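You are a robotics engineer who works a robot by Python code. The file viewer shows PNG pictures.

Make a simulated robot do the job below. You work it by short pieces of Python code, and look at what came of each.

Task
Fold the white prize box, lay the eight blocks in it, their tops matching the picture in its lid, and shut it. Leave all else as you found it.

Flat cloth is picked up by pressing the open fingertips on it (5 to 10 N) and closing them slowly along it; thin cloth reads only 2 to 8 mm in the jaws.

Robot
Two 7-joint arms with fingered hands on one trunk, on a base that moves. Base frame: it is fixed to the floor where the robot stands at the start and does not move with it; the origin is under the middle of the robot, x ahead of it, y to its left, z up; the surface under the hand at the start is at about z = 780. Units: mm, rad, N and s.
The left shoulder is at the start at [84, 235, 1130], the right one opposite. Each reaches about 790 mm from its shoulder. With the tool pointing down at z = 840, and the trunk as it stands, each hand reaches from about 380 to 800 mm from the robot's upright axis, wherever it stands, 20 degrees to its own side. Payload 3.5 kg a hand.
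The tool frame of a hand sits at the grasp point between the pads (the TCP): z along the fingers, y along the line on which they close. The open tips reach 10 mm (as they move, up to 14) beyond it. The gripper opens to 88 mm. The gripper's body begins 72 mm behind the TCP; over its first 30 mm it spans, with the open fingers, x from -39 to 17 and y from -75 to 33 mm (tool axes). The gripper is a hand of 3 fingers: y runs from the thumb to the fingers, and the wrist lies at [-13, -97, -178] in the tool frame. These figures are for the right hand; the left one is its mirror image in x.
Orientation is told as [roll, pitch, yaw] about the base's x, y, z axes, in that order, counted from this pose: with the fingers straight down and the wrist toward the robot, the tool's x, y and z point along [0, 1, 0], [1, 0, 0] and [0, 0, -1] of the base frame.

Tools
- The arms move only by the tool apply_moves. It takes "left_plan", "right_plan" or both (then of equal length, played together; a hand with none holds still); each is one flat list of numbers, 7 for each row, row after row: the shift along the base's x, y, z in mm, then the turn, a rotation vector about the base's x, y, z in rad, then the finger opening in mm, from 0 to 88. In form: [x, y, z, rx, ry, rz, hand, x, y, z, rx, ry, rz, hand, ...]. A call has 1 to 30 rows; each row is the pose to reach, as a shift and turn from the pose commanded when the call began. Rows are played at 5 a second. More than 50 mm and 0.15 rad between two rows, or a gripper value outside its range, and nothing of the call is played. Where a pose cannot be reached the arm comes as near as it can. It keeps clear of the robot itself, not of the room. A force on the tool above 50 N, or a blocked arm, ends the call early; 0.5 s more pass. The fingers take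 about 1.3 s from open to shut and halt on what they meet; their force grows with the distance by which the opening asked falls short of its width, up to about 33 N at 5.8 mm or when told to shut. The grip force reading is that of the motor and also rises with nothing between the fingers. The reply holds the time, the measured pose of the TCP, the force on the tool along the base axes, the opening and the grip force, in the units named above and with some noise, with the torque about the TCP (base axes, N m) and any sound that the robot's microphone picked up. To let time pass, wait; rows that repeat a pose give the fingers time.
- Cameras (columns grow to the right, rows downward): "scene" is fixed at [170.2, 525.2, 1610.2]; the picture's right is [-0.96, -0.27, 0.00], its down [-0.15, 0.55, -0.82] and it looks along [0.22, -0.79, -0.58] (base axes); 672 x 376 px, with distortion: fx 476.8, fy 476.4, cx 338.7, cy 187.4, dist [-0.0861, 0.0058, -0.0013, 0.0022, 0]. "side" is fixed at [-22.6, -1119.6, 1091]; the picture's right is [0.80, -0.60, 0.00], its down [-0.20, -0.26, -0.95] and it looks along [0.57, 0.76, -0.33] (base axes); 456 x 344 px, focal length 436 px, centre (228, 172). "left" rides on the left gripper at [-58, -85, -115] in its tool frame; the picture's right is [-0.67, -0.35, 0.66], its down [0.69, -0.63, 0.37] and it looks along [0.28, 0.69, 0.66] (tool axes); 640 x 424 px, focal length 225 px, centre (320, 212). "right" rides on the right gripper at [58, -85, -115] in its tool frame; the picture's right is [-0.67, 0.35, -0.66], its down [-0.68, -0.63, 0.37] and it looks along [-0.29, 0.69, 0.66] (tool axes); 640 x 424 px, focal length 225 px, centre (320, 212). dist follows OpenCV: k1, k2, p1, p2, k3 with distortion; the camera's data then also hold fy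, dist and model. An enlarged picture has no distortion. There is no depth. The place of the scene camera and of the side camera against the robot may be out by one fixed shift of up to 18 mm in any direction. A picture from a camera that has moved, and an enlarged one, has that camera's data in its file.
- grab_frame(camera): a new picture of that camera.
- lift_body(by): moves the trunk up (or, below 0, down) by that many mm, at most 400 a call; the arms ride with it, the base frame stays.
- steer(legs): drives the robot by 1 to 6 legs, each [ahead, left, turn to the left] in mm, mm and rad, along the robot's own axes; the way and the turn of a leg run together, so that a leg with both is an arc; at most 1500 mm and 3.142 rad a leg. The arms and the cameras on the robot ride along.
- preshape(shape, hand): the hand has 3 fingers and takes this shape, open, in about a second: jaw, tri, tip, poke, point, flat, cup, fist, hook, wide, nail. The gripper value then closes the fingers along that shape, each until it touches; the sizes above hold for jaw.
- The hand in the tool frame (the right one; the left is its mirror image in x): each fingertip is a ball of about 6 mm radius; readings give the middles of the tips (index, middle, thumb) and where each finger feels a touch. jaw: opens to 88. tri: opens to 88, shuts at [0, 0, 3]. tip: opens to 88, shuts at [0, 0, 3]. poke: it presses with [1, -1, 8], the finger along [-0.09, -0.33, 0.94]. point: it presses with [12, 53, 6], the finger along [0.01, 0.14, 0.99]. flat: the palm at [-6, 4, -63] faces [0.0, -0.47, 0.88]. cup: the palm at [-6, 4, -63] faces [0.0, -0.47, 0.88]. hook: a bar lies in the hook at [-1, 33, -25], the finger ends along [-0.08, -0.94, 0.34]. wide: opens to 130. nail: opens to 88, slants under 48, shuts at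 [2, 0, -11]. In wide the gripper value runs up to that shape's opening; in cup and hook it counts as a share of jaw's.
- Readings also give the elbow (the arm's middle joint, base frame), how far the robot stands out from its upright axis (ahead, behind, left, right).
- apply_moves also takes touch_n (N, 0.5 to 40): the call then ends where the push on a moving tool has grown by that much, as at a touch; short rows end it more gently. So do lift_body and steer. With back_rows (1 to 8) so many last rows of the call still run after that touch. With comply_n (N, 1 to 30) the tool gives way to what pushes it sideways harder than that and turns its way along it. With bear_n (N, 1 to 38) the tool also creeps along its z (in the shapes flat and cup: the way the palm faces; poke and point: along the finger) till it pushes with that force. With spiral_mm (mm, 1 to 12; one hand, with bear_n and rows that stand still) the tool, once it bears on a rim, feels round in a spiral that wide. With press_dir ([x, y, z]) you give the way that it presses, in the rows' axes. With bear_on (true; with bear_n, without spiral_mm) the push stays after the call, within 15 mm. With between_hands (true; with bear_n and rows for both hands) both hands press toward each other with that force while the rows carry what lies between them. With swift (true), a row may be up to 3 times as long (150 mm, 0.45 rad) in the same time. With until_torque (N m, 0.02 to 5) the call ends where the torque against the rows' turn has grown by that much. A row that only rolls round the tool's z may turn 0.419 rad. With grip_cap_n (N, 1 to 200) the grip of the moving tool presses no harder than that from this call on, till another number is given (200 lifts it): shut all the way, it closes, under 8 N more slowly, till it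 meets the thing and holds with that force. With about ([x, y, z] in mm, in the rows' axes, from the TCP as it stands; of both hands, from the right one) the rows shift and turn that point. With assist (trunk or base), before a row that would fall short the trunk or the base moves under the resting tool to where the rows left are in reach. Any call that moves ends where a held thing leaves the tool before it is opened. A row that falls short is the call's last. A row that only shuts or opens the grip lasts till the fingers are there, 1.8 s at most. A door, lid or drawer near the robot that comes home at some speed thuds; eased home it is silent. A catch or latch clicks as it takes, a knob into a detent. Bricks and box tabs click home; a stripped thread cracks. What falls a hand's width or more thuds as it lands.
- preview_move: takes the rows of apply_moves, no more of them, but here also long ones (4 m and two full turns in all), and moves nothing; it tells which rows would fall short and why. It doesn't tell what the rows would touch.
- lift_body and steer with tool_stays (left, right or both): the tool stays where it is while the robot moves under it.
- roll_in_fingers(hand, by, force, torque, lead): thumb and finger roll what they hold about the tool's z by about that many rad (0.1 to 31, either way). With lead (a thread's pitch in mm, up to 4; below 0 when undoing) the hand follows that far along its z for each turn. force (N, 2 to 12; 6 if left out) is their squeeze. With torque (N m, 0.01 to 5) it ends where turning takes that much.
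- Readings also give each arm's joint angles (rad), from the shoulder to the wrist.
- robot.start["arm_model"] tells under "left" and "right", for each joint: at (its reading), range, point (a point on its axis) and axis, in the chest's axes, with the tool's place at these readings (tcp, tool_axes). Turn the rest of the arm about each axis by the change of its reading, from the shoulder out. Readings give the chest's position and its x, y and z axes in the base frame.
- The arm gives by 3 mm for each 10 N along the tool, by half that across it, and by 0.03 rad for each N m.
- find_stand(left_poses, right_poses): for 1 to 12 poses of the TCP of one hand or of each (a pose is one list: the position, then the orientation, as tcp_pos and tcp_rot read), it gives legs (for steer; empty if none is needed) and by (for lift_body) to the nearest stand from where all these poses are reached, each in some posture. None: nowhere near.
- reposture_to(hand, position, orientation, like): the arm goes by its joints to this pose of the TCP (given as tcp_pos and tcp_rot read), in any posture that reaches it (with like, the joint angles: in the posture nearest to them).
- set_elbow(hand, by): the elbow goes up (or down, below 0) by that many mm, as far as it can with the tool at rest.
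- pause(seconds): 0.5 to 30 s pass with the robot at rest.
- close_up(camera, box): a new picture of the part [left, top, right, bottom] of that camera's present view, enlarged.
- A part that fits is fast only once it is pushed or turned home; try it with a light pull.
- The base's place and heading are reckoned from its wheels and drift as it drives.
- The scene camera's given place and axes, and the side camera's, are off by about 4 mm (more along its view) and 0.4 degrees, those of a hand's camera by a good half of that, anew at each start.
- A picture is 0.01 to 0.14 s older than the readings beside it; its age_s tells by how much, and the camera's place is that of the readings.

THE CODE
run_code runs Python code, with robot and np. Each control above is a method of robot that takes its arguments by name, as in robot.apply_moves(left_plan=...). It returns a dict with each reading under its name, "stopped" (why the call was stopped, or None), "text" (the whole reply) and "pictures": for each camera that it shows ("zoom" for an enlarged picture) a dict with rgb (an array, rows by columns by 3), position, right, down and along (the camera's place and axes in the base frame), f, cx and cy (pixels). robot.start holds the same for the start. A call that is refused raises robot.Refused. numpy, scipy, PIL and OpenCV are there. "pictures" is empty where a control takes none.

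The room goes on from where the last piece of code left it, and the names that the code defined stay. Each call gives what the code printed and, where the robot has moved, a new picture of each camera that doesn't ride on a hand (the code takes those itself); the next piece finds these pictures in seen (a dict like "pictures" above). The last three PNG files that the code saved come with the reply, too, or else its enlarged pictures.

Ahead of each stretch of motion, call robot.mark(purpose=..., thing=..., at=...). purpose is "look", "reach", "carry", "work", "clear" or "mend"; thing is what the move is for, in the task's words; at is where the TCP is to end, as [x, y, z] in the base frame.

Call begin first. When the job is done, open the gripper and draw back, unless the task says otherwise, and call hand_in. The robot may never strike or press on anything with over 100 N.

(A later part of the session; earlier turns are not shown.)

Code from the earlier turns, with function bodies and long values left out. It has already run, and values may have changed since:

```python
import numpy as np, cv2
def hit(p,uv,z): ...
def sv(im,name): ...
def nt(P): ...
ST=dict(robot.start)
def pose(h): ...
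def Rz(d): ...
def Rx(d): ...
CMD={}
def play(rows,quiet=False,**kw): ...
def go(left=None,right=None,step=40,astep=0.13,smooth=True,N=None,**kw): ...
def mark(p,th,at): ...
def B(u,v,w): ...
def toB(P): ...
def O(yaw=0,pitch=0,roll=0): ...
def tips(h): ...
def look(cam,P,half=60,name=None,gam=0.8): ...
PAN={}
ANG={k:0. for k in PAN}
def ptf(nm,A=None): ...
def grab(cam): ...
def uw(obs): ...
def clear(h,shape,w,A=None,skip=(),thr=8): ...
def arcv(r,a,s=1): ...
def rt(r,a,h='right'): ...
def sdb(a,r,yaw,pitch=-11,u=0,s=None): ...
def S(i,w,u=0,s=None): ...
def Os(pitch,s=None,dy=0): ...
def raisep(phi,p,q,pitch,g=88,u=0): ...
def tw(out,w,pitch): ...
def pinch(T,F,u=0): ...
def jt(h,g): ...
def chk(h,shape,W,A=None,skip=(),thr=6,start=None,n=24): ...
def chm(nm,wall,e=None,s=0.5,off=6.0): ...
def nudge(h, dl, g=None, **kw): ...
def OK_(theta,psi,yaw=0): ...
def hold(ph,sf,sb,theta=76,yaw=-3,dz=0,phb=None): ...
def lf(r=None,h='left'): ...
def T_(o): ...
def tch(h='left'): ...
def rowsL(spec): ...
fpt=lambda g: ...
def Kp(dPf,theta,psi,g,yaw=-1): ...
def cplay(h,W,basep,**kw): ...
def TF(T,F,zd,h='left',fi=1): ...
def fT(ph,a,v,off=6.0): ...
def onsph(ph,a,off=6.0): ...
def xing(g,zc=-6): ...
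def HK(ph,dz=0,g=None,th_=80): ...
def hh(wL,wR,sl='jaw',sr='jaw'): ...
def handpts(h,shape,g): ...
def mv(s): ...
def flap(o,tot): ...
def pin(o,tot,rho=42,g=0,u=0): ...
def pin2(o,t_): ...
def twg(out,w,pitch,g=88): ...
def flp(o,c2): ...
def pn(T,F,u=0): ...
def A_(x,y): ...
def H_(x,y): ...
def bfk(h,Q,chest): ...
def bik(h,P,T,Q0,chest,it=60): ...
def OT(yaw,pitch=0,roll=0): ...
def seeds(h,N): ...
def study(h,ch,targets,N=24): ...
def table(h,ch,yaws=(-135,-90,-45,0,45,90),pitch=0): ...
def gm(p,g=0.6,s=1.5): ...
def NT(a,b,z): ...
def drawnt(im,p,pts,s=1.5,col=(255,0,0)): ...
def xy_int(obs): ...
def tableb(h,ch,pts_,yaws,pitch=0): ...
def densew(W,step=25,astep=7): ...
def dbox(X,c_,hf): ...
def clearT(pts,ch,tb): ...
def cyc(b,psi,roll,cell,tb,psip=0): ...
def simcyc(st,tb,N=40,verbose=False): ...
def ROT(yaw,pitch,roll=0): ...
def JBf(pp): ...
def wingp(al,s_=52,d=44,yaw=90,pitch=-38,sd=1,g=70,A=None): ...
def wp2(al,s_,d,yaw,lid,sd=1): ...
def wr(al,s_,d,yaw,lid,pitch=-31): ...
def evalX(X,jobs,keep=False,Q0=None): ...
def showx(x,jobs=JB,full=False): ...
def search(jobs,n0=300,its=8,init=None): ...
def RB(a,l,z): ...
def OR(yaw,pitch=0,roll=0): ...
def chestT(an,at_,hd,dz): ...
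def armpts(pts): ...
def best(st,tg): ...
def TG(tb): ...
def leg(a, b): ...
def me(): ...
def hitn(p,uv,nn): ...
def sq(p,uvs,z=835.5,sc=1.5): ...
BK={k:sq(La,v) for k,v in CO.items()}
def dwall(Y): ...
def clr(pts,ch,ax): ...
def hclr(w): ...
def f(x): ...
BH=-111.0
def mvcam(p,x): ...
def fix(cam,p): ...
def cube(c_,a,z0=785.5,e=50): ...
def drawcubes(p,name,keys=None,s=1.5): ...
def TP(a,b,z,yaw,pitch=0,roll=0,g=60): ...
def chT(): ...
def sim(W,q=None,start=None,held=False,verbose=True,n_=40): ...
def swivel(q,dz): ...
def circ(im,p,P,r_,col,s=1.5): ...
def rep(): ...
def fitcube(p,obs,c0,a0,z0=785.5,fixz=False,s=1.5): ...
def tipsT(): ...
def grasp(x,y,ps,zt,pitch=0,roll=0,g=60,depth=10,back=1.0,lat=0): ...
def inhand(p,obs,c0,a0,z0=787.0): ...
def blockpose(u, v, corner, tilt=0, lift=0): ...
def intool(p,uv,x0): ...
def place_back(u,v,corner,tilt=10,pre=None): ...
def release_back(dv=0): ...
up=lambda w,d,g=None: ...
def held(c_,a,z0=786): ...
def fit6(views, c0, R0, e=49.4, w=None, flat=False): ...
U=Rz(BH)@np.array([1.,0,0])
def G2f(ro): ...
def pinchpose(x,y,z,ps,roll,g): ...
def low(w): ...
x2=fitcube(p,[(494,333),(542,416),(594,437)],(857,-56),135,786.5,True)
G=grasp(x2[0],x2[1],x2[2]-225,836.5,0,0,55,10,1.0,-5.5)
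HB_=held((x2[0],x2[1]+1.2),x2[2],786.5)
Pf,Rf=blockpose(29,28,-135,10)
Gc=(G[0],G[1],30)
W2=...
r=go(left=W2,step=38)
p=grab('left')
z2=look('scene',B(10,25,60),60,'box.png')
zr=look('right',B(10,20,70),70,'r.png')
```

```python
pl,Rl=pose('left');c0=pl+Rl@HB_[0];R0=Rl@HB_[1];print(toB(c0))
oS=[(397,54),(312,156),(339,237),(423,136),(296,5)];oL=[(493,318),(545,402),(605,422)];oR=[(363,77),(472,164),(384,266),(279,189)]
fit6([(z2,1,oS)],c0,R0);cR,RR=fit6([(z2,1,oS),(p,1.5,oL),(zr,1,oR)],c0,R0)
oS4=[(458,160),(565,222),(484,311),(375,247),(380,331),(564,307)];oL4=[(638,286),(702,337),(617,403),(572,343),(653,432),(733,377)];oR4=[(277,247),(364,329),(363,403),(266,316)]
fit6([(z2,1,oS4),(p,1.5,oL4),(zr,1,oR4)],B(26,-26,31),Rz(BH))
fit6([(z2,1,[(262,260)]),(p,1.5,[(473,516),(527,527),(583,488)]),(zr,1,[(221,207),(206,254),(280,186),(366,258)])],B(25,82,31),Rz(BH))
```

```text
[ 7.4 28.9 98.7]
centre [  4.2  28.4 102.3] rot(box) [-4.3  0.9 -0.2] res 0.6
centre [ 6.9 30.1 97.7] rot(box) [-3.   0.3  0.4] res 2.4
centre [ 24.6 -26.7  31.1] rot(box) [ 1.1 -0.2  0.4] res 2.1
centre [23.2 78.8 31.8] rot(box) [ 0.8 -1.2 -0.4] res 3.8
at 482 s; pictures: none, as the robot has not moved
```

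```python
Rb=Rz(BH)@Rx(-3.5)@Rz(-BH)@R0;HB_=(Rl.T@(c0+Rz(BH)@np.array([0,0.2,0])-pl),Rl.T@Rb)
r=place_back(29,27.2,-135)
p=grab('left');sv(gm(p,0.7,1.5),'l.png');z2=look('scene',B(10,25,40),60,'box.png');zr=look('right',B(10,20,50),70,'r.png')
```

```text
t 483.2 stopped: None
  left [405.2, -94.7, 833.8] [0.05, -0.174, -1.945] F [0.7, 0.0, -1.0] w 44.0 gf 13.8
  | left_touch: [[-5.5, 24.3, 2.9], [9.4, 24.8, 2.9], [-0.7, -27.9, 2.6]]
  | left joints allow a turn about the tool's z of: [4.189, -1.047]
  | stops so far: 1, the hardest at 51 N
err [-0.9  1.7  0.3]
t 484.3 stopped: stopped in row 3 (left hand): the force on the tool changed by as much as was asked; the commanded pose now lies on the row's line, as far along as the tool got
  left [407.9, -95.4, 831.7] [0.05, -0.174, -1.945] F [-0.8, -0.8, -0.1] w 44.0 gf 13.5
  | left_touch: [[-4.9, 23.9, 2.5], [9.3, 23.8, 2.8], [0.1, -26.8, 3.6]]
  | left joints allow a turn about the tool's z of: [4.189, -1.047]
  | stops so far: 1, the hardest at 51 N
  | stopped in row 3 (left hand): the force on the tool changed by as much as was asked; the commanded pose now lies on the row's line, as far along as the tool got
[22.9 21.  51.7] [22.3 19.9 48.1] (array([ 1. , -0.5, -0.1]), array([ 0.01,  0.  , -0.01]))
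at 484 s; pictures: scene, side, l.png, box.png, r.png
```

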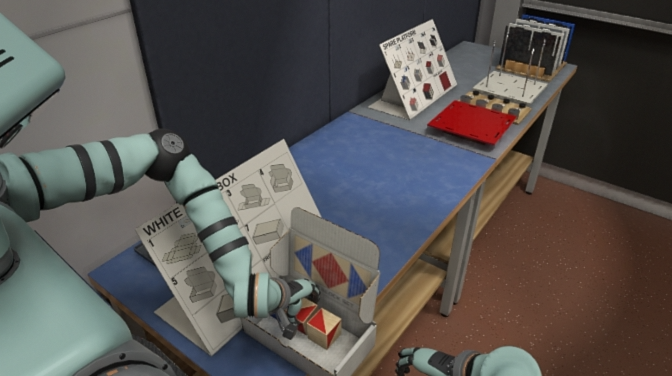

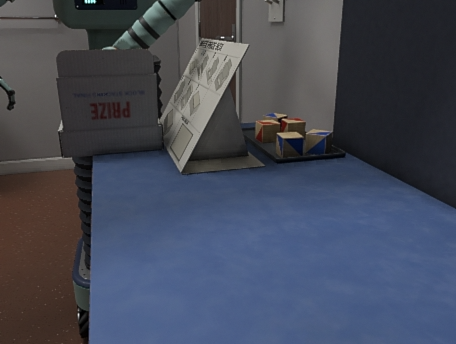

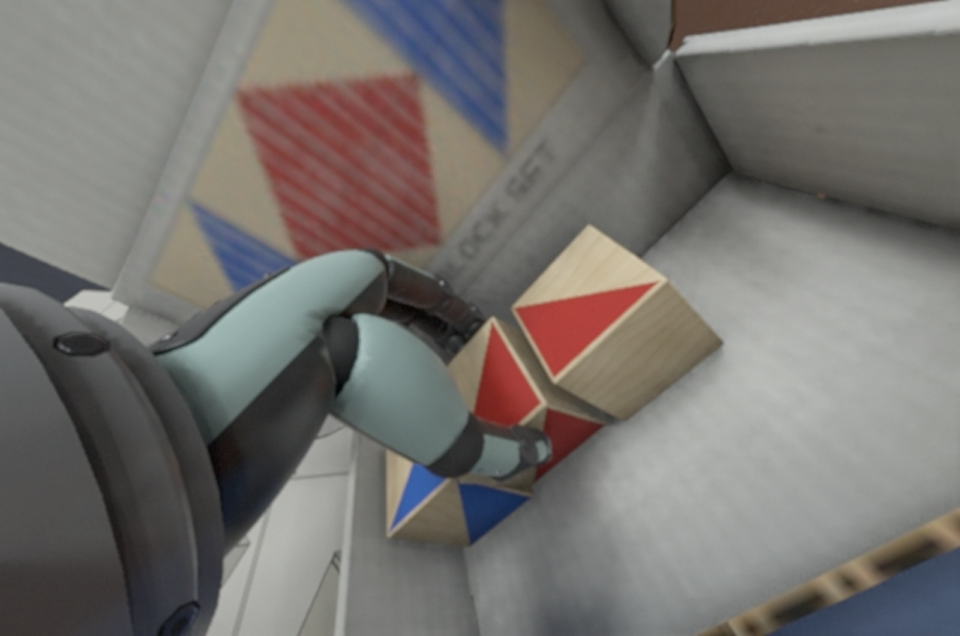

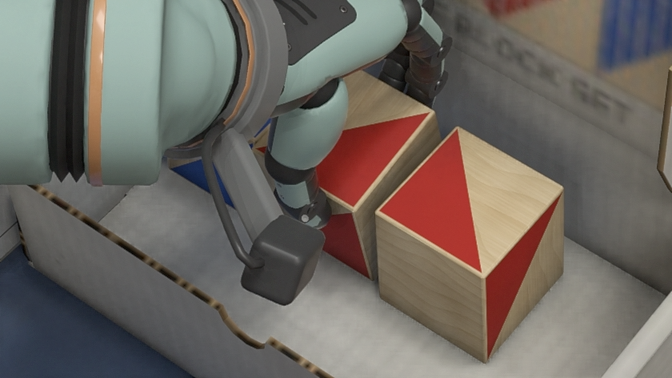

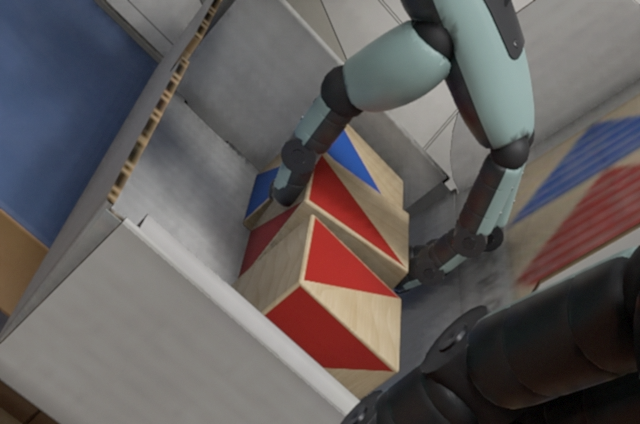

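```python
pl,Rl=pose('left')
def outpath():
    pl,Rl=pose('left');b=toB(pl)
    return [(pl+[0,0,25]-1*U,Rl,56),(pl+[0,0,70]-12*U,Rl,58),(B(-16,b[1]*0.85,250),O(0,-8),60)]
OUT=outpath()
for ro in(0,10,18):
    G3=grasp(796.5,12,-89,836.5,0,ro,60,6)
    IN=[TP(500,35,1095,-76,-5),TP(660,0,1100,-60),TP(805,-5,1075,-58,0,4),TP(825,5,960,-80,0,ro),up(G3,50)]
    q3=sim(OUT+IN+[G3])[0]
    print(chk('left','jaw',OUT))
```

```text
arm sign/wall/own, hand sign/wall [ 74.   4.  82.  35. 106.] [583 506   0 552 506] err 0.000 mg 0.29 [ 1.1   1.32 -1.76  1.65  0.59 -0.53  1.69] elbow [ 906.  285. 1217.] max n 923.0
{}
arm sign/wall/own, hand sign/wall [ 42.  13.  82.  16. 110.] [583 491   0 599 491] err 0.000 mg 0.29 [ 1.18  1.26 -1.84  1.69  0.61 -0.77  1.76] elbow [ 893.  267. 1219.] max n 914.0
{}
arm sign/wall/own, hand sign/wall [ 17.  19.  82.  -1. 110.] [568 476   0 599 491] err 0.000 mg 0.29 [ 1.23  1.2  -1.9   1.71  0.66 -0.97  1.8 ] elbow [ 880.  253. 1218.] max n 908.0
{}
at 484 s; pictures: none, as the robot has not moved
```

```python
def _dp(X,SG,t0,t1):
    q=X[...,[0,2]];d=np.full(X.shape[:-1],1e9);ins=np.zeros(X.shape[:-1],bool)
    for a,b in zip(SG,np.roll(SG,-1,0)):
        e=b-a;s=np.clip((q-a)@e/(e@e),0,1);d=np.minimum(d,np.linalg.norm(q-a-s[...,None]*e,axis=-1))
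        if e[1]: ins^=((a[1]>q[...,1])!=(b[1]>q[...,1]))&(q[...,0]<a[0]+(q[...,1]-a[1])*e[0]/e[1])
    d=np.where(ins,-d,d);dt=np.maximum(t0-X[...,1],X[...,1]-t1)
    return np.where(dt>0,np.hypot(np.maximum(d,0),dt),np.maximum(d,dt))
SGp=np.array([[522,780],[674,1048],[681,1046],[531,780.]]);SGf=np.array([[522,780],[674,1048],[681,1046],[660,990],[716,780.]])
def dsign(X): return np.minimum(_dp(X,SGp,-186,231),np.minimum(_dp(X,SGf,-112,-100),_dp(X,SGf,140,165)))
import time
qo=sim(OUT,verbose=False)[0];rng=np.random.default_rng(0);res=[]
t0=time.time()
for ro in (10,):
  G3=grasp(796.5,12,-89,836.5,0,ro,60,6)
  for tt,y1,y2,r1,r2,pi_ in [(-5,-58,-80,4,10,0),(-70,-58,-80,4,10,0),(-70,-45,-55,4,10,0),(-40,-40,-50,0,5,0),(-40,-70,-80,20,20,0),(-40,-60,-70,12,16,10),(-70,-50,-60,10,14,10)]:
    IN=[TP(500,35,1095,-76,-5),TP(660,tt*0.5,1100,-60),TP(808,tt,1075,y1,pi_,r1),TP(828,tt*0.5,960,y2,pi_*0.6,r2),up(G3,50)]
    print(tt,y1,y2,r1,r2,pi_,end=' ');sim(IN+[G3],qo,OUT[-1])
print(time.time()-t0)
```

```text
-5 -58 -80 4 10 0 arm sign/wall/own, hand sign/wall [ 42.  15. 132.  21. 107.] [568 445   0 522 460] err 0.000 mg 0.33 [ 1.18  1.26 -1.85  1.69  0.61 -0.77  1.76] elbow [ 893.  267. 1220.] max n 912.0
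-70 -58 -80 4 10 0 arm sign/wall/own, hand sign/wall [ 42.  21. 132.  20. 104.] [568 537   0 522 445] err 0.000 mg 0.33 [ 1.15  1.27 -1.8   1.69  0.63 -0.79  1.73] elbow [ 896.  271. 1215.] max n 906.0
-70 -45 -55 4 10 0 arm sign/wall/own, hand sign/wall [ 39.  27. 132.   4.  90.] [537 552   0 506 445] err 0.000 mg 0.33 [ 1.21  1.26 -1.89  1.69  0.6  -0.77  1.79] elbow [ 891.  264. 1223.] max n 900.0
-40 -40 -50 0 5 0 arm sign/wall/own, hand sign/wall [ 41.  28. 132.   6.  86.] [537 552   0 506 445] err 0.000 mg 0.33 [ 1.23  1.25 -1.91  1.69  0.59 -0.76  1.81] elbow [ 890.  262. 1226.] max n 899.0
-40 -70 -80 20 20 0 arm sign/wall/own, hand sign/wall [ 41.  24. 132.  13. 107.] [552 552   0 491 460] err 0.000 mg 0.33 [ 1.17  1.26 -1.84  1.69  0.62 -0.78  1.75] elbow [ 894.  268. 1219.] max n 903.0
-40 -60 -70 12 16 10 arm sign/wall/own, hand sign/wall [ 42.  23. 132.  10. 102.] [552 552   0 506 460] err 0.000 mg 0.33 [ 1.15  1.27 -1.81  1.69  0.62 -0.78  1.74] elbow [ 895.  270. 1216.] max n 904.0
-70 -50 -60 10 14 10 arm sign/wall/own, hand sign/wall [ 41.  24. 132.   5.  93.] [552 552   0 506 445] err 0.000 mg 0.33 [ 1.17  1.26 -1.83  1.69  0.62 -0.78  1.75] elbow [ 894.  269. 1218.] max n 903.0
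3.3463938236236572
at 484 s; pictures: none, as the robot has not moved
```

```python
for ro in (7,):
  G3=grasp(796.5,12,-89,836.5,0,ro,60,6)
  for nn,tt,y1,y2,r1,r2,z2_ in [(845,-60,-50,-65,0,5,960),(845,-40,-40,-60,0,5,950),(835,-60,-55,-72,0,8,950),(850,-30,-35,-55,0,5,930)]:
    IN=[TP(500,35,1095,-76,-5),TP(660,tt*0.5,1100,-55),TP(nn-35,tt,1075,y1,0,r1),TP(nn,tt*0.6,z2_,y2,0,r2),up(G3,40)]
    print(nn,tt,y1,y2,r1,r2,end=' ');sim(IN+[G3],qo,OUT[-1])
```

```text
845 -60 -50 -65 0 5 arm sign/wall/own, hand sign/wall [ 51.  22. 132.  26.  79.] [552 552   0 522 460] err 0.000 mg 0.33 [ 1.16  1.28 -1.83  1.68  0.6  -0.7   1.75] elbow [ 897.  272. 1220.] max n 905.0
845 -40 -40 -60 0 5 arm sign/wall/own, hand sign/wall [ 50.  24. 132.  26.  76.] [552 552   0 537 460] err 0.000 mg 0.33 [ 1.19  1.27 -1.87  1.68  0.58 -0.69  1.78] elbow [ 895.  269. 1224.] max n 903.0
835 -60 -55 -72 0 8 arm sign/wall/own, hand sign/wall [ 51.  21. 132.  26.  95.] [552 552   0 522 460] err 0.000 mg 0.33 [ 1.15  1.28 -1.81  1.68  0.61 -0.7   1.73] elbow [ 898.  274. 1218.] max n 906.0
850 -30 -35 -55 0 5 arm sign/wall/own, hand sign/wall [ 48.  27. 132.  29.  68.] [552 568   0 537 476] err 0.000 mg 0.33 [ 1.22  1.27 -1.9   1.68  0.57 -0.68  1.8 ] elbow [ 893.  267. 1226.] max n 900.0
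at 484 s; pictures: none, as the robot has not moved
```

```python
mark('clear','red block',OUT[1][0])
release_back()
r=go(left=OUT[:2],step=25,quiet=True)
mark('reach','red block',G3[0])
r=go(left=OUT[2:]+IN,step=42)
print(nt(pose('left')[0]),np.round(ST['left_joint angles'],2),nt(np.array(ST['left_elbow'])))
p=grab('left');drawcubes(p,'l.png',['R3','R7','B1','B5','B8']);z3=look('scene',B(0,25,40),65,'box.png')
```

```text
t 492.6 stopped: None
  left [747.4, -272.9, 873.4] [0.124, -0.006, -1.921] F [-0.3, 0.7, 0.3] w 60.3 gf 0.1
  | left joints allow a turn about the tool's z of: [0.698, -1.222]
  | stops so far: 1, the hardest at 51 N
[795.6  13.1 873.4] [ 1.3   1.37 -1.9   1.79  0.69 -0.73  1.7 ] [ 904.   282.8 1249.1]
at 493 s; pictures: scene, side, l.png, box.png
```

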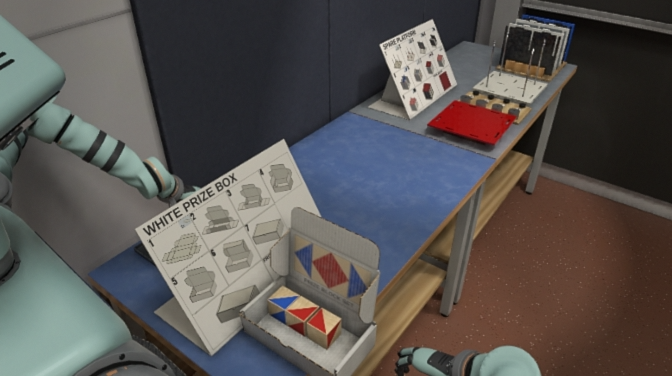

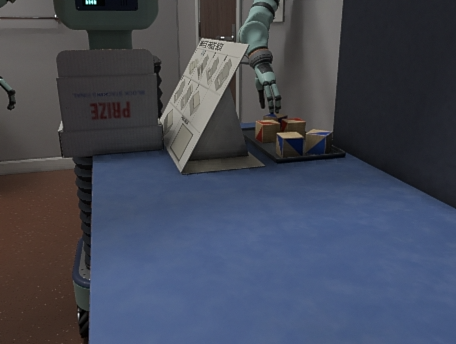

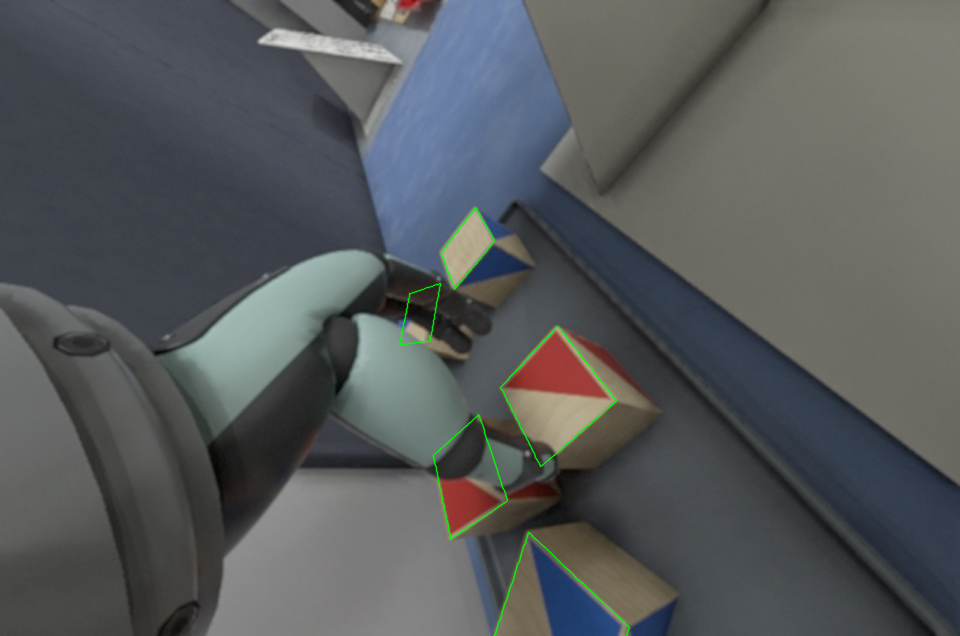

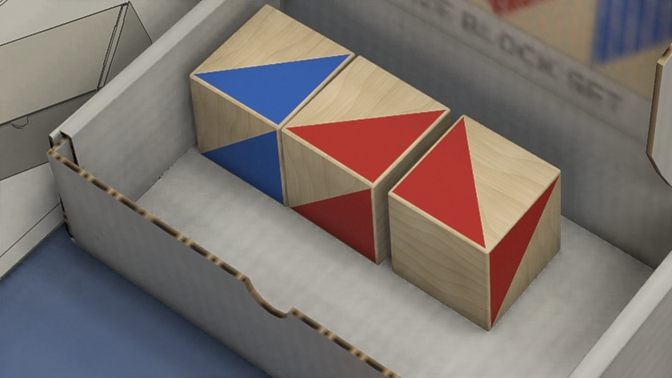

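```python
fit6([(z3,1,[(267,5),(355,53),(276,128),(191,75),(198,150)])],B(25,82,31.5),Rz(BH),flat=True)
fit6([(z3,1,[(359,56),(451,110),(373,188),(281,127),(377,264),(284,206)])],B(25,28,31.5),Rz(BH),flat=True)
fit6([(z3,1,[(464,114),(561,170),(489,252),(389,192),(491,332),(392,270),(560,250)])],B(25,-26,31.5),Rz(BH),flat=True)
x3=fitcube(p,[(558,326),(617,402),(502,388),(662,411)],BK['R3'][0],BK['R3'][1],786.5,True)
G3=grasp(x3[0],x3[1],x3[2]+45,836.5,0,7,60,6)
r=go(left=[G3],step=14,touch_n=4)
if not r['stopped']:
    r=play({'left':[(G3[0],G3[1],30)]})
print(nt(pose('left')[0]),nt(G3[0]),np.round(ST['left_joint angles'],2))
p=grab('left');drawcubes(p,'l.png',['R3'])
```

```text
centre [23.6 84.  31.5] rot(box) [0. 0. 0.] res 1.2
centre [23.6 31.8 31.5] rot(box) [ 0.  0. -1.] res 2.4
centre [ 25.  -25.9  31.5] rot(box) [0.  0.  0.2] res 1.5
cube [ 796.    12.4 -133.5  786.5] res 1.2
t 494.6 stopped: None
  left [748.1, -271.5, 833.3] [0.127, -0.002, -1.91] F [0.2, 0.5, 0.1] w 60.3 gf 0.1
  | left joints allow a turn about the tool's z of: [2.269, -1.396]
  | stops so far: 1, the hardest at 51 N
t 495.7 stopped: None
  left [748.0, -271.5, 833.3] [0.127, -0.002, -1.91] F [0.3, -0.3, -0.3] w 45.1 gf 13.8
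  | left_mean force: [-0.27, -0.34, -0.04]
  | left_touch: [[-4.7, 24.5, 2.1], [8.6, 24.9, 3.2], [-0.3, -26.2, 2.7]]
  | right_mean force: [-0.11, 0.1, 0.28]
  | left joints allow a turn about the tool's z of: [2.269, -1.396]
  | stops so far: 1, the hardest at 51 N
[795.6  14.6 833.3] [794.5  13.4 833.7] [ 1.19  1.29 -1.86  1.71  0.59 -0.72  1.78]
at 496 s; pictures: scene, side, l.png
```

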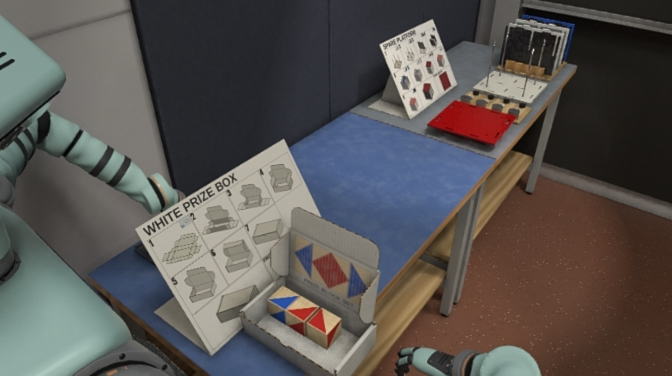

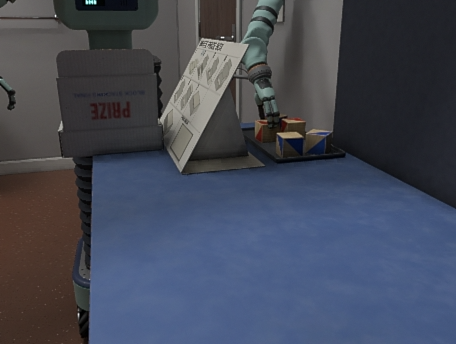

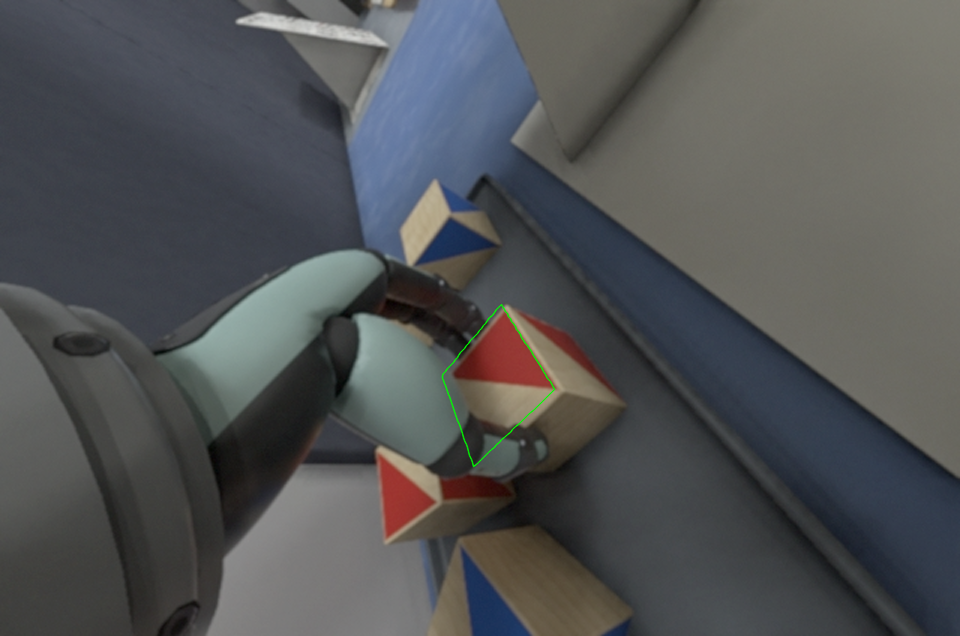

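```python
x3b=fitcube(p,[(507,304),(558,388),(627,406)],x3[:2],x3[2],786.5,True)
HB_=held(x3b[:2],x3b[2],786.5);print(HB_[0].round(1))
Pf,Rf=blockpose(-25.5,28.5,-45,0,16);print(toB(Pf))
Gc=(G3[0],G3[1],30)
W2=[up(Gc,50),TP(835,-10,935,-68,0,6,g=30),TP(838,-25,1020,-48,0,3,g=30),TP(800,-30,1095,-42,g=30),TP(745,-25,1122,-46,g=30),TP(640,-5,1125,-56,g=30),TP(490,70,1115,-80,-3,3,g=30),(B(-32,28,250),O(0,0,6),30),(Pf+[0,0,62],Rf,30)]
q=sim(W2,held=True)[0];sim([(Pf,Rf,30)],q,W2[-1]);print(clear('left','jaw',(Pf,Rf,55)))
mark('carry','red block',Pf)
r=go(left=W2,step=38)
print(toB(pose('left')[0]),np.round(ST['left_joint angles'],2),nt(np.array(ST['left_elbow'])))
p=grab('left');sv(gm(p,0.7,1.5),'l.png');z2=look('scene',B(0,35,60),60,'box.png');zr=look('right',B(0,20,70),70,'r.png')
```

```text
cube [ 793.9   13.5 -134.7  786.5] res 1.4
[-4.5  1.  21.4]
[-26.6  30.2  65.6]
arm sign/wall/own, hand sign/wall [50. 21. 95. 26. 81.] [ 30  61 599  46 138] err 0.000 mg 0.39 [ 1.68  0.42 -1.9   1.91  1.34 -1.63  2.61] elbow [ 641.  155. 1253.] max n 906.0
arm sign/wall/own, hand sign/wall [100. 218.  66. 102. 492.] [599 599 599 599   0] err 0.000 mg 0.39 [ 1.55  0.34 -1.96  1.77  1.21 -1.58  2.61] elbow [ 631.  158. 1203.] max n 641.0
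{'front/th0': 4}
t 501.5 stopped: None
  left [434.6, -52.5, 907.4] [0.133, -0.003, -1.915] F [0.9, -0.3, -0.7] w 43.8 gf 14.4
  | left_touch: [[-5.2, 24.2, 2.0], [10.4, 23.9, 4.6], [-0.5, -26.4, 3.4]]
  | left joints allow a turn about the tool's z of: [1.396, -0.349]
  | stops so far: 1, the hardest at 51 N
[-26.7  30.5 127.4] [ 1.69  0.41 -1.91  1.92  1.34 -1.64  2.63] [ 638.6  153.  1257.2]
at 501 s; pictures: scene, side, l.png, box.png, r.png
```

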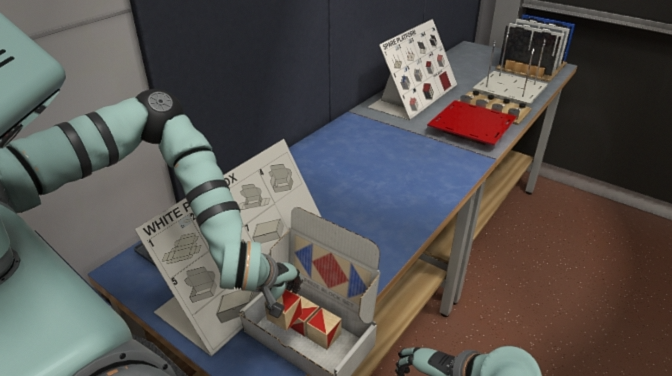

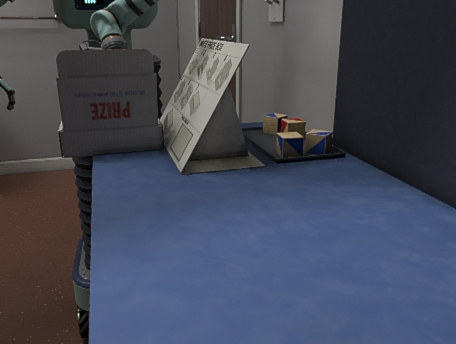

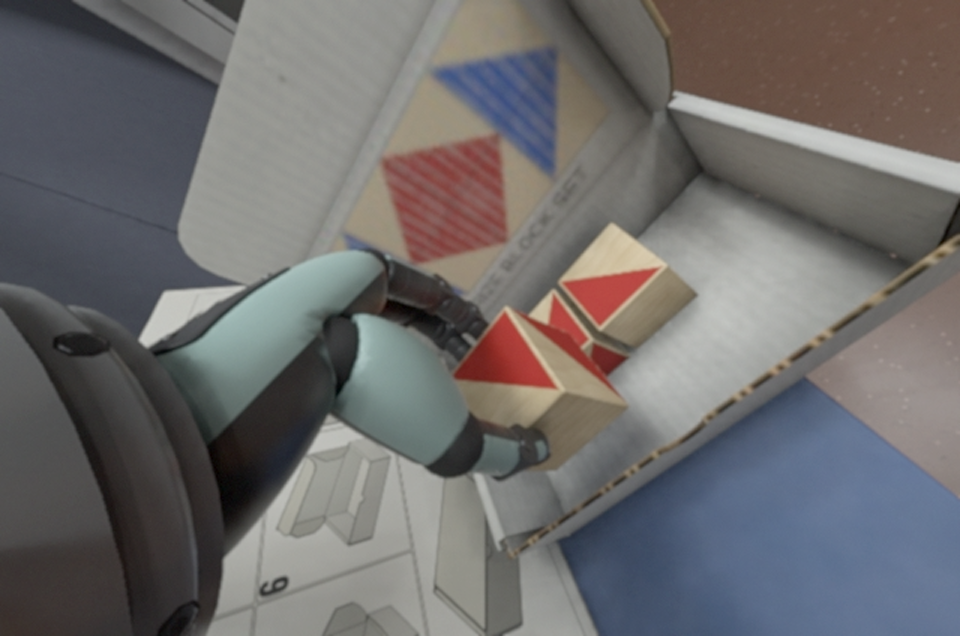

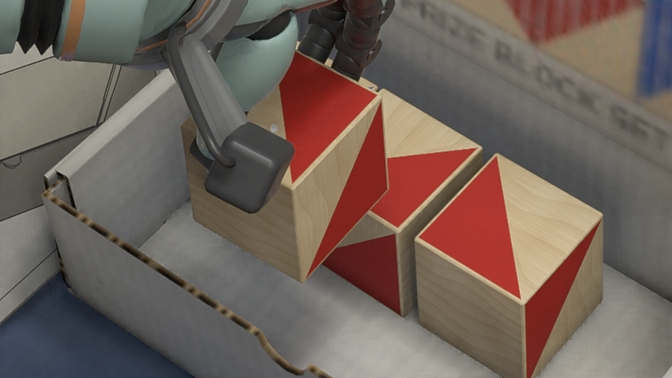

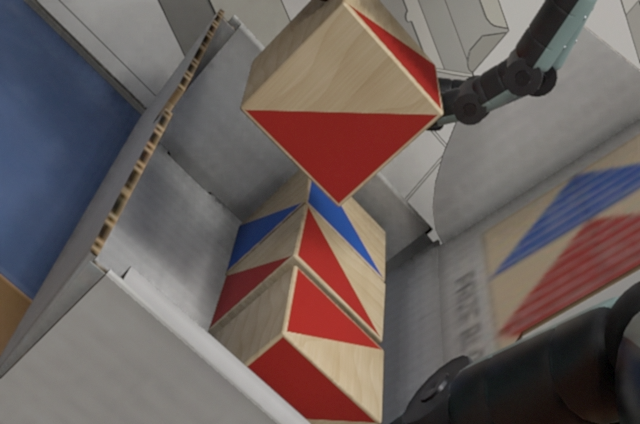

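```python
pl,Rl=pose('left');c0=pl+Rl@HB_[0];R0=Rl@HB_[1];print(toB(c0))
oS=[(381,94),(294,189),(304,283),(389,190),(298,49)];oL=[(507,307),(559,390),(627,406)];oR=[(345,3),(443,113),(339,206),(241,108)]
fit6([(z2,1,oS)],c0,R0);cR,RR=fit6([(z2,1,oS),(p,1.5,oL),(zr,1,oR)],c0,R0)
fit6([(z2,1,[(483,147),(398,231),(404,317),(384,88)]),(p,1.5,[(553,290),(592,341),(628,357)]),(zr,1,[(296,258),(307,204),(383,345),(385,280),(210,330)])],B(24,30,31),Rz(BH))
fit6([(z2,1,[(497,153),(604,214),(524,304),(416,238),(420,323),(603,301)]),(p,1.5,[(612,223),(667,266),(601,328),(558,280),(635,348),(697,293)]),(zr,1,[(296,265),(383,350),(285,335)])],B(25,-26,31),Rz(BH))
```

```text
[-25.7  29.  105.6]
centre [-15.3  42.3  85.8] rot(box) [-2.2  0.4 -2.1] res 3.9
centre [-27.6  29.8 105.9] rot(box) [-1.4  0.2 -0.6] res 4.7
centre [25.3 30.9 31.1] rot(box) [ 1.6 -0.1 -0.3] res 2.1
centre [ 25.5 -26.8  31.6] rot(box) [ 0.9 -0.1  0.2] res 1.8
at 501 s; pictures: none, as the robot has not moved
```

```python
def place_front(u,v,corner,lift=16):
    Pf,Rf=blockpose(u,v,corner,0,lift)
    r=go(left=[(Pf+[0,0,40]-1.0*U,Rf,30),(Pf+[0,0,6],Rf,30)],step=14,touch_n=4);e=Pf+[0,0,6]-pose('left')[0];print('err',(Rz(-BH)@e).round(1));e[2]=0
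    if r['stopped']: return r
    r=play({'left':[(Pf+e*0.8+[0,0,d],Rf,30) for d in(3.5,1.5,0,-1.5,-3,-4.5)]},touch_n=2.5);print(toB(pose('left')[0]),toB(Pf),lf(),tips('left'))
    return r
r=place_front(-25.5,27,-45)
p=grab('left');sv(gm(p,0.7,1.5),'l.png');z2=look('scene',B(0,35,40),60,'box.png');zr=look('right',B(0,20,50),70,'r.png')
```

```text
t 504.2 stopped: None
  left [433.0, -50.7, 851.4] [0.133, -0.003, -1.915] F [-0.4, -0.1, -1.1] w 42.8 gf 13.7
  | left_touch: [[-6.0, 23.3, 3.3], [9.0, 24.3, 3.1], [0.1, -26.3, 1.9]]
  | left joints allow a turn about the tool's z of: [4.014, -0.349]
  | stops so far: 1, the hardest at 51 N
err [1.3 0.3 0.2]
t 505.9 stopped: stopped in row 6 (left hand): the force on the tool changed by as much as was asked; the commanded pose now lies on the row's line, as far along as the tool got
  left [430.9, -52.4, 844.1] [0.132, -0.003, -1.917] F [-0.7, 0.0, -0.8] w 43.1 gf 13.8
  | left_touch: [[-5.9, 24.4, 2.8], [8.5, 23.8, 3.0], [-2.5, -27.4, 1.8]]
  | left joints allow a turn about the tool's z of: [4.014, -0.349]
  | stops so far: 1, the hardest at 51 N
  | stopped in row 6 (left hand): the force on the tool changed by as much as was asked; the commanded pose now lies on the row's line, as far along as the tool got
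[-25.5  27.1  64.1] [-26.6  28.7  65.6] (array([ 0.3, -0.7, -0.8]), array([-0.  ,  0.01, -0.03])) [[  0.8  22.1  59.7]
 [  1.3  37.5  62.6]
 [-55.9  24.8  61.3]]
at 506 s; pictures: scene, side, l.png, box.png, r.png
```

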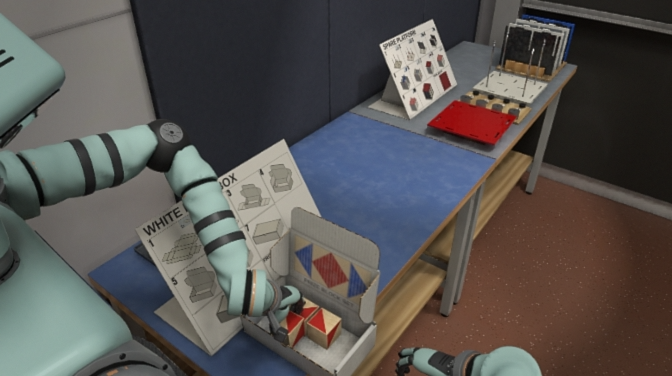

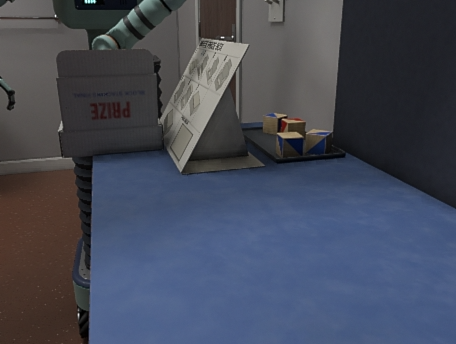

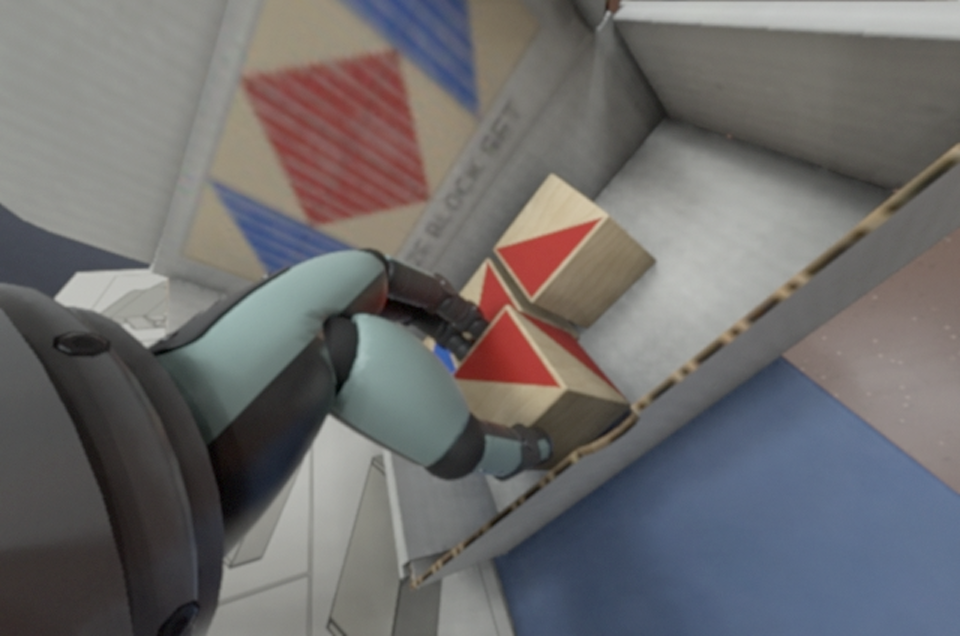

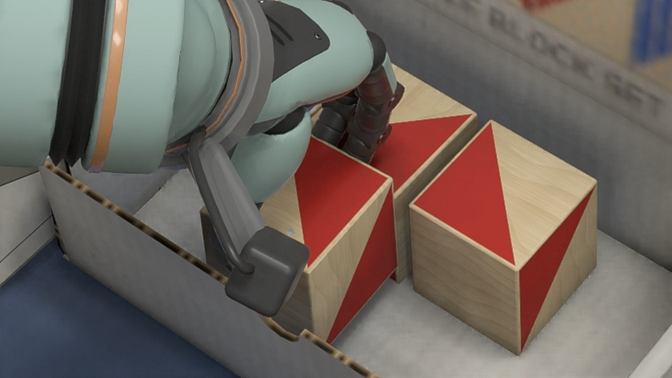

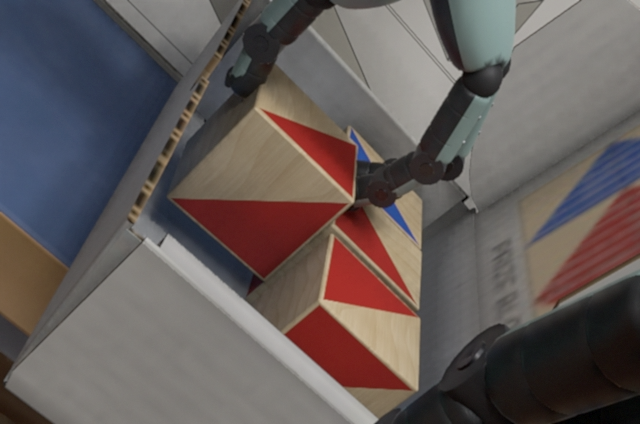

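```python
def outfront():
    pl,Rl=pose('left');b=toB(pl)
    return [(pl+[0,0,25],Rl,54),(pl+[0,0,70],Rl,58),(B(-28,b[1]*0.85,250),O(0,-4),60)]
def release_front():
    pl,Rl=pose('left');CMD.pop('left',None)
    return play({'left':[(pl+[0,0,0.7],Rl,48),(pl+[0,0,1],Rl,52),(pl+[0,0,1],Rl,52)]},quiet=True)
OUT=outfront()
G5=grasp(871,-131,-41,836.5,0,0,64,6)
IN=[TP(500,35,1095,-76,-4),TP(660,-30,1100,-55),TP(800,-95,1065,-44),up(G5,110),up(G5,50)]
sim(OUT+IN+[G5]);print(chk('left','jaw',OUT))
mark('clear','red block',OUT[1][0])
r=release_front();print([l for l in r['text'].split('\n') if 'sound' in l or 'stopped' in l])
r=go(left=OUT[:2],step=25,quiet=True)
mark('reach','blue block',G5[0])
r=go(left=OUT[2:]+IN,step=42)
print(nt(pose('left')[0]),np.round(ST['left_joint angles'],2),nt(np.array(ST['left_elbow'])))
p=grab('left');drawcubes(p,'l.png',['R7','B1','B5','B8']);z3=look('scene',B(0,25,40),65,'box.png')
```

```text
arm sign/wall/own, hand sign/wall [67. 76. 66. 41. 39.] [599 414   0 353 537] err 0.000 mg 0.37 [ 1.18  0.73 -1.75  0.5   1.52 -0.83  1.54] elbow [ 772.  194. 1145.] max n 851.0
{}
[]
t 513.9 stopped: None
  left [765.5, -434.7, 883.4] [0.002, 0.0, -1.085] F [0.4, -0.1, -0.7] w 63.6 gf 0.1
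  | left joints allow a turn about the tool's z of: [0.524, -0.349]
  | stops so far: 1, the hardest at 51 N
[ 870.4 -131.5  883.4] [ 1.3   0.91 -1.78  0.81  1.48 -0.94  1.69] [ 807.   198.2 1194.9]
at 514 s; pictures: scene, side, l.png, box.png
```

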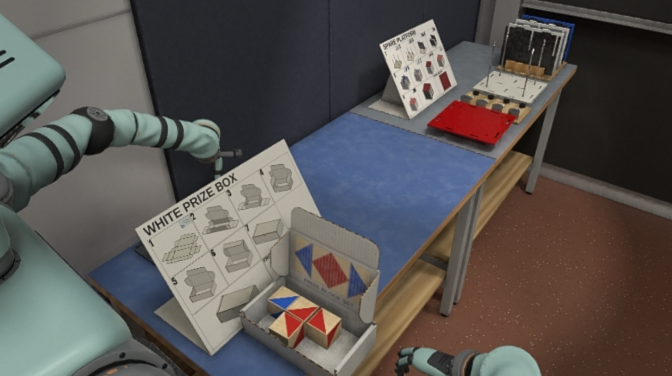

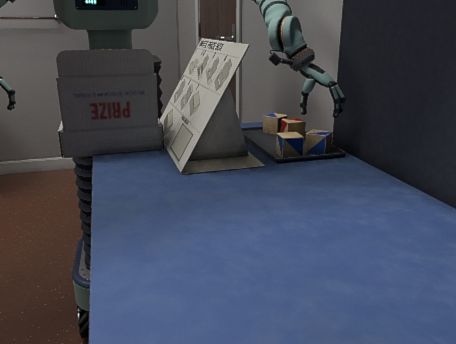

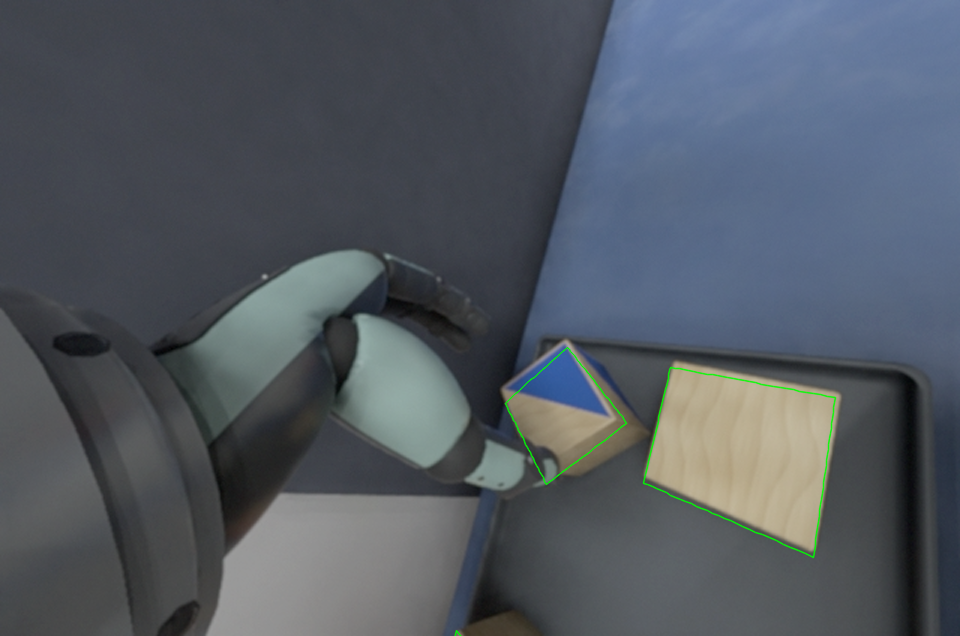

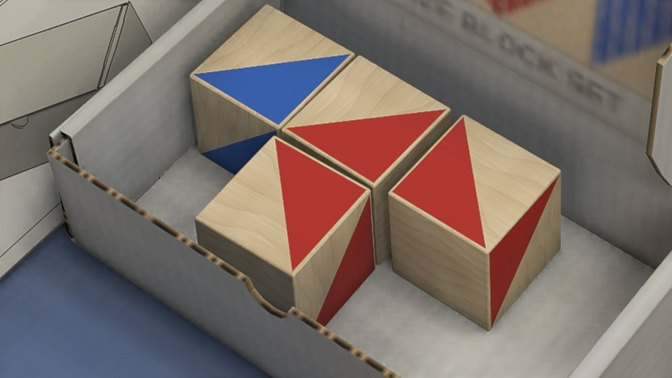

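```python
fit6([(z3,1,[(275,135),(371,191),(293,276),(196,218),(374,266)])],B(-28,28,31.5),Rz(BH),flat=True)
x5=fitcube(p,[(568,339),(616,415),(501,389),(649,432)],(871,-133),-86,786.5,True)
x1=fitcube(p,[(674,360),(840,393),(814,550),(647,478)],BK['B1'][0],BK['B1'][1],786.5,True)
G5=grasp(x5[0],x5[1],x5[2]+45,836.5,0,0,60,6.5)
r=go(left=[G5],step=14,touch_n=4)
if not r['stopped']:
    r=play({'left':[(G5[0],G5[1],30)]})
print(nt(pose('left')[0]),nt(G5[0]),np.round(ST['left_joint angles'],2))
BK['B5']=(x5[:2],x5[2],50);BK['B1']=(x1[:2],x1[2],50)
p=grab('left');drawcubes(p,'l.png',['B5','B1'])
```

```text
centre [-29.2  30.8  31.5] rot(box) [ 0.  -0.   2.1] res 0.9
cube [ 871.7 -134.3  -90.6  786.5] res 1.4
cube [ 793.2 -134.5 -140.4  786.5] res 5.3
t 517.0 stopped: None
  left [765.8, -437.3, 834.3] [0.001, 0.001, -1.157] F [-0.1, -0.3, -0.4] w 60.7 gf 0.2
  | left joints allow a turn about the tool's z of: [0.349, -0.175]
  | stops so far: 1, the hardest at 51 N
t 518.1 stopped: None
  left [765.9, -437.8, 834.1] [0.001, 0.003, -1.158] F [0.2, 0.5, 0.0] w 45.0 gf 14.2
  | left_mean force: [0.13, -0.19, 0.04]
  | left_touch: [[-4.8, 23.9, 2.8], [8.3, 25.6, 2.8], [-0.1, -25.0, 2.7]]
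  | right_mean force: [0.15, 0.15, -0.08]
  | left joints allow a turn about the tool's z of: [0.349, -0.175]
  | stops so far: 1, the hardest at 51 N
[ 871.9 -134.2  834.1] [ 870.3 -134.3  833.3] [ 1.18  0.78 -1.73  0.56  1.48 -0.78  1.47]
at 518 s; pictures: scene, side, l.png
```

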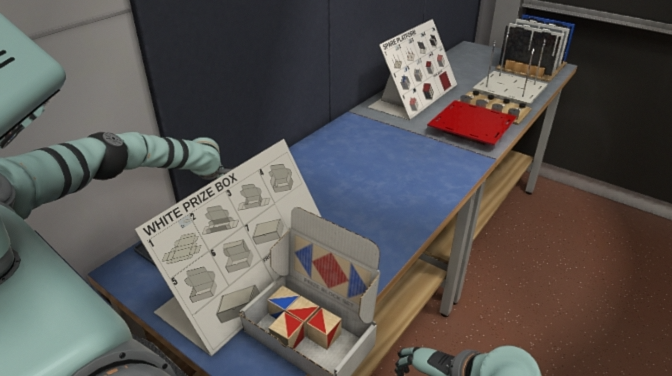

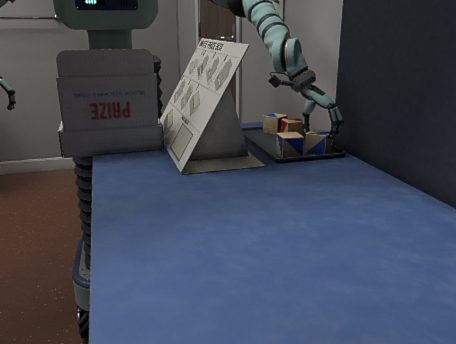

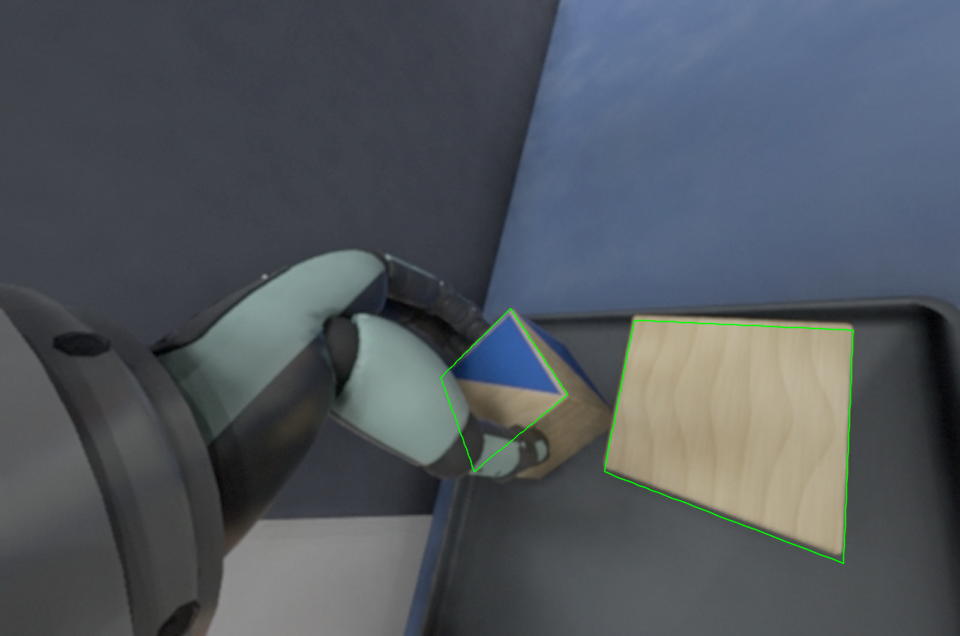

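```python
x5b=fitcube(p,[(511,308),(565,395),(612,408)],x5[:2],x5[2],786.5,True)
HB_=held(x5b[:2],x5b[2],786.5);print(HB_[0].round(1))
Ac=dict(ANG);Ac.update(lid=90,back=90,wingL=90,wingR=90,tuck=90)
for k in('wingL','tuck','lid','inL'):
    R_,p_=ptf(k,Ac);print(k,(PAN[k][3]@R_.T+p_).round(1).tolist())
Pf,Rf=blockpose(-25.5,81,-45,0,16);print(toB(Pf))
Gc=(G5[0],G5[1],30)
W2=[up(Gc,70),TP(835,-100,1020,-46,g=30),TP(790,-70,1095,-48,g=30),TP(745,-45,1122,-52,g=30),TP(640,0,1125,-60,g=30),TP(520,85,1115,-82,-3,g=30),(B(-32,76,250),O(0,0,0),30),(Pf+[0,0,62],Rf,30)]
q=sim(W2,held=True)[0];sim([(Pf,Rf,30)],q,W2[-1]);print(clear('left','jaw',(Pf,Rf,55)))
mark('carry','blue block',Pf)
r=go(left=W2,step=38)
print(toB(pose('left')[0]),np.round(ST['left_joint angles'],2),nt(np.array(ST['left_elbow'])))
p=grab('left');sv(gm(p,0.7,1.5),'l.png');z2=look('scene',B(0,60,60),60,'box.png');zr=look('right',B(0,40,70),70,'r.png')
```

```text
cube [ 873.2 -136.   -91.6  786.5] res 4.5
[-0.3  2.2 22.6]
wingL [[65.0, 108.6, 66.9], [62.5, 108.6, 54.9], [53.5, 108.6, 40.9], [34.5, 108.6, 24.9], [10.5, 108.6, 11.3], [-34.5, 108.6, 11.4], [-55.5, 108.6, 66.9]]
tuck [[-61.1, -108.0, 66.9], [-61.1, -108.0, 25.9], [-61.1, -102.0, 11.9], [-61.1, -88.0, 6.4], [-61.1, 88.0, 6.4], [-61.1, 102.0, 11.9], [-61.1, 108.0, 25.9], [-61.1, 108.0, 66.9]]
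lid [[66.0, -112.0, 67.5], [-64.5, -112.0, 67.5], [-64.5, 112.0, 67.5], [66.0, 112.0, 67.5]]
inL [[-64.0, 117.4, 67.4], [-61.0, 117.4, 4.6], [-48.0, 117.4, 4.6], [-47.0, 117.4, 1.4], [-22.0, 117.4, 1.4], [-21.0, 117.4, 4.6], [21.0, 117.4, 4.6], [22.0, 117.4, 1.4], [47.0, 117.4, 1.4], [48.0, 117.4, 4.6], [61.0, 117.4, 4.6], [64.0, 117.4, 67.4]]
[-27.6  81.3  66.4]
arm sign/wall/own, hand sign/wall [77. 57. 99. 32. 46.] [  0 215 599 276   0] err 0.000 mg 0.23 [ 1.55  0.67 -1.86  2.1   1.11 -1.59  2.6 ] elbow [ 726.  159. 1238.] max n 870.0
arm sign/wall/own, hand sign/wall [ 45. 193.  71.  58. 421.] [599   0 599 599   0] err 0.000 mg 0.39 [ 1.42  0.59 -1.92  1.97  0.96 -1.53  2.61] elbow [ 716.  162. 1190.] max n 726.0
{'front/th0': 3}
t 523.7 stopped: None
  left [483.7, -69.9, 908.5] [0.001, 0.005, -1.914] F [0.5, -0.7, -1.1] w 44.2 gf 13.7
  | left_touch: [[-5.0, 23.4, 3.0], [8.7, 23.8, 4.3], [0.5, -26.2, 2.7]]
  | left joints allow a turn about the tool's z of: [4.538, -0.349]
  | stops so far: 1, the hardest at 51 N
[-28.1  82.6 128.5] [ 1.57  0.68 -1.88  2.11  1.11 -1.57  2.62] [ 725.1  163.  1245.5]
at 524 s; pictures: scene, side, l.png, box.png, r.png
```

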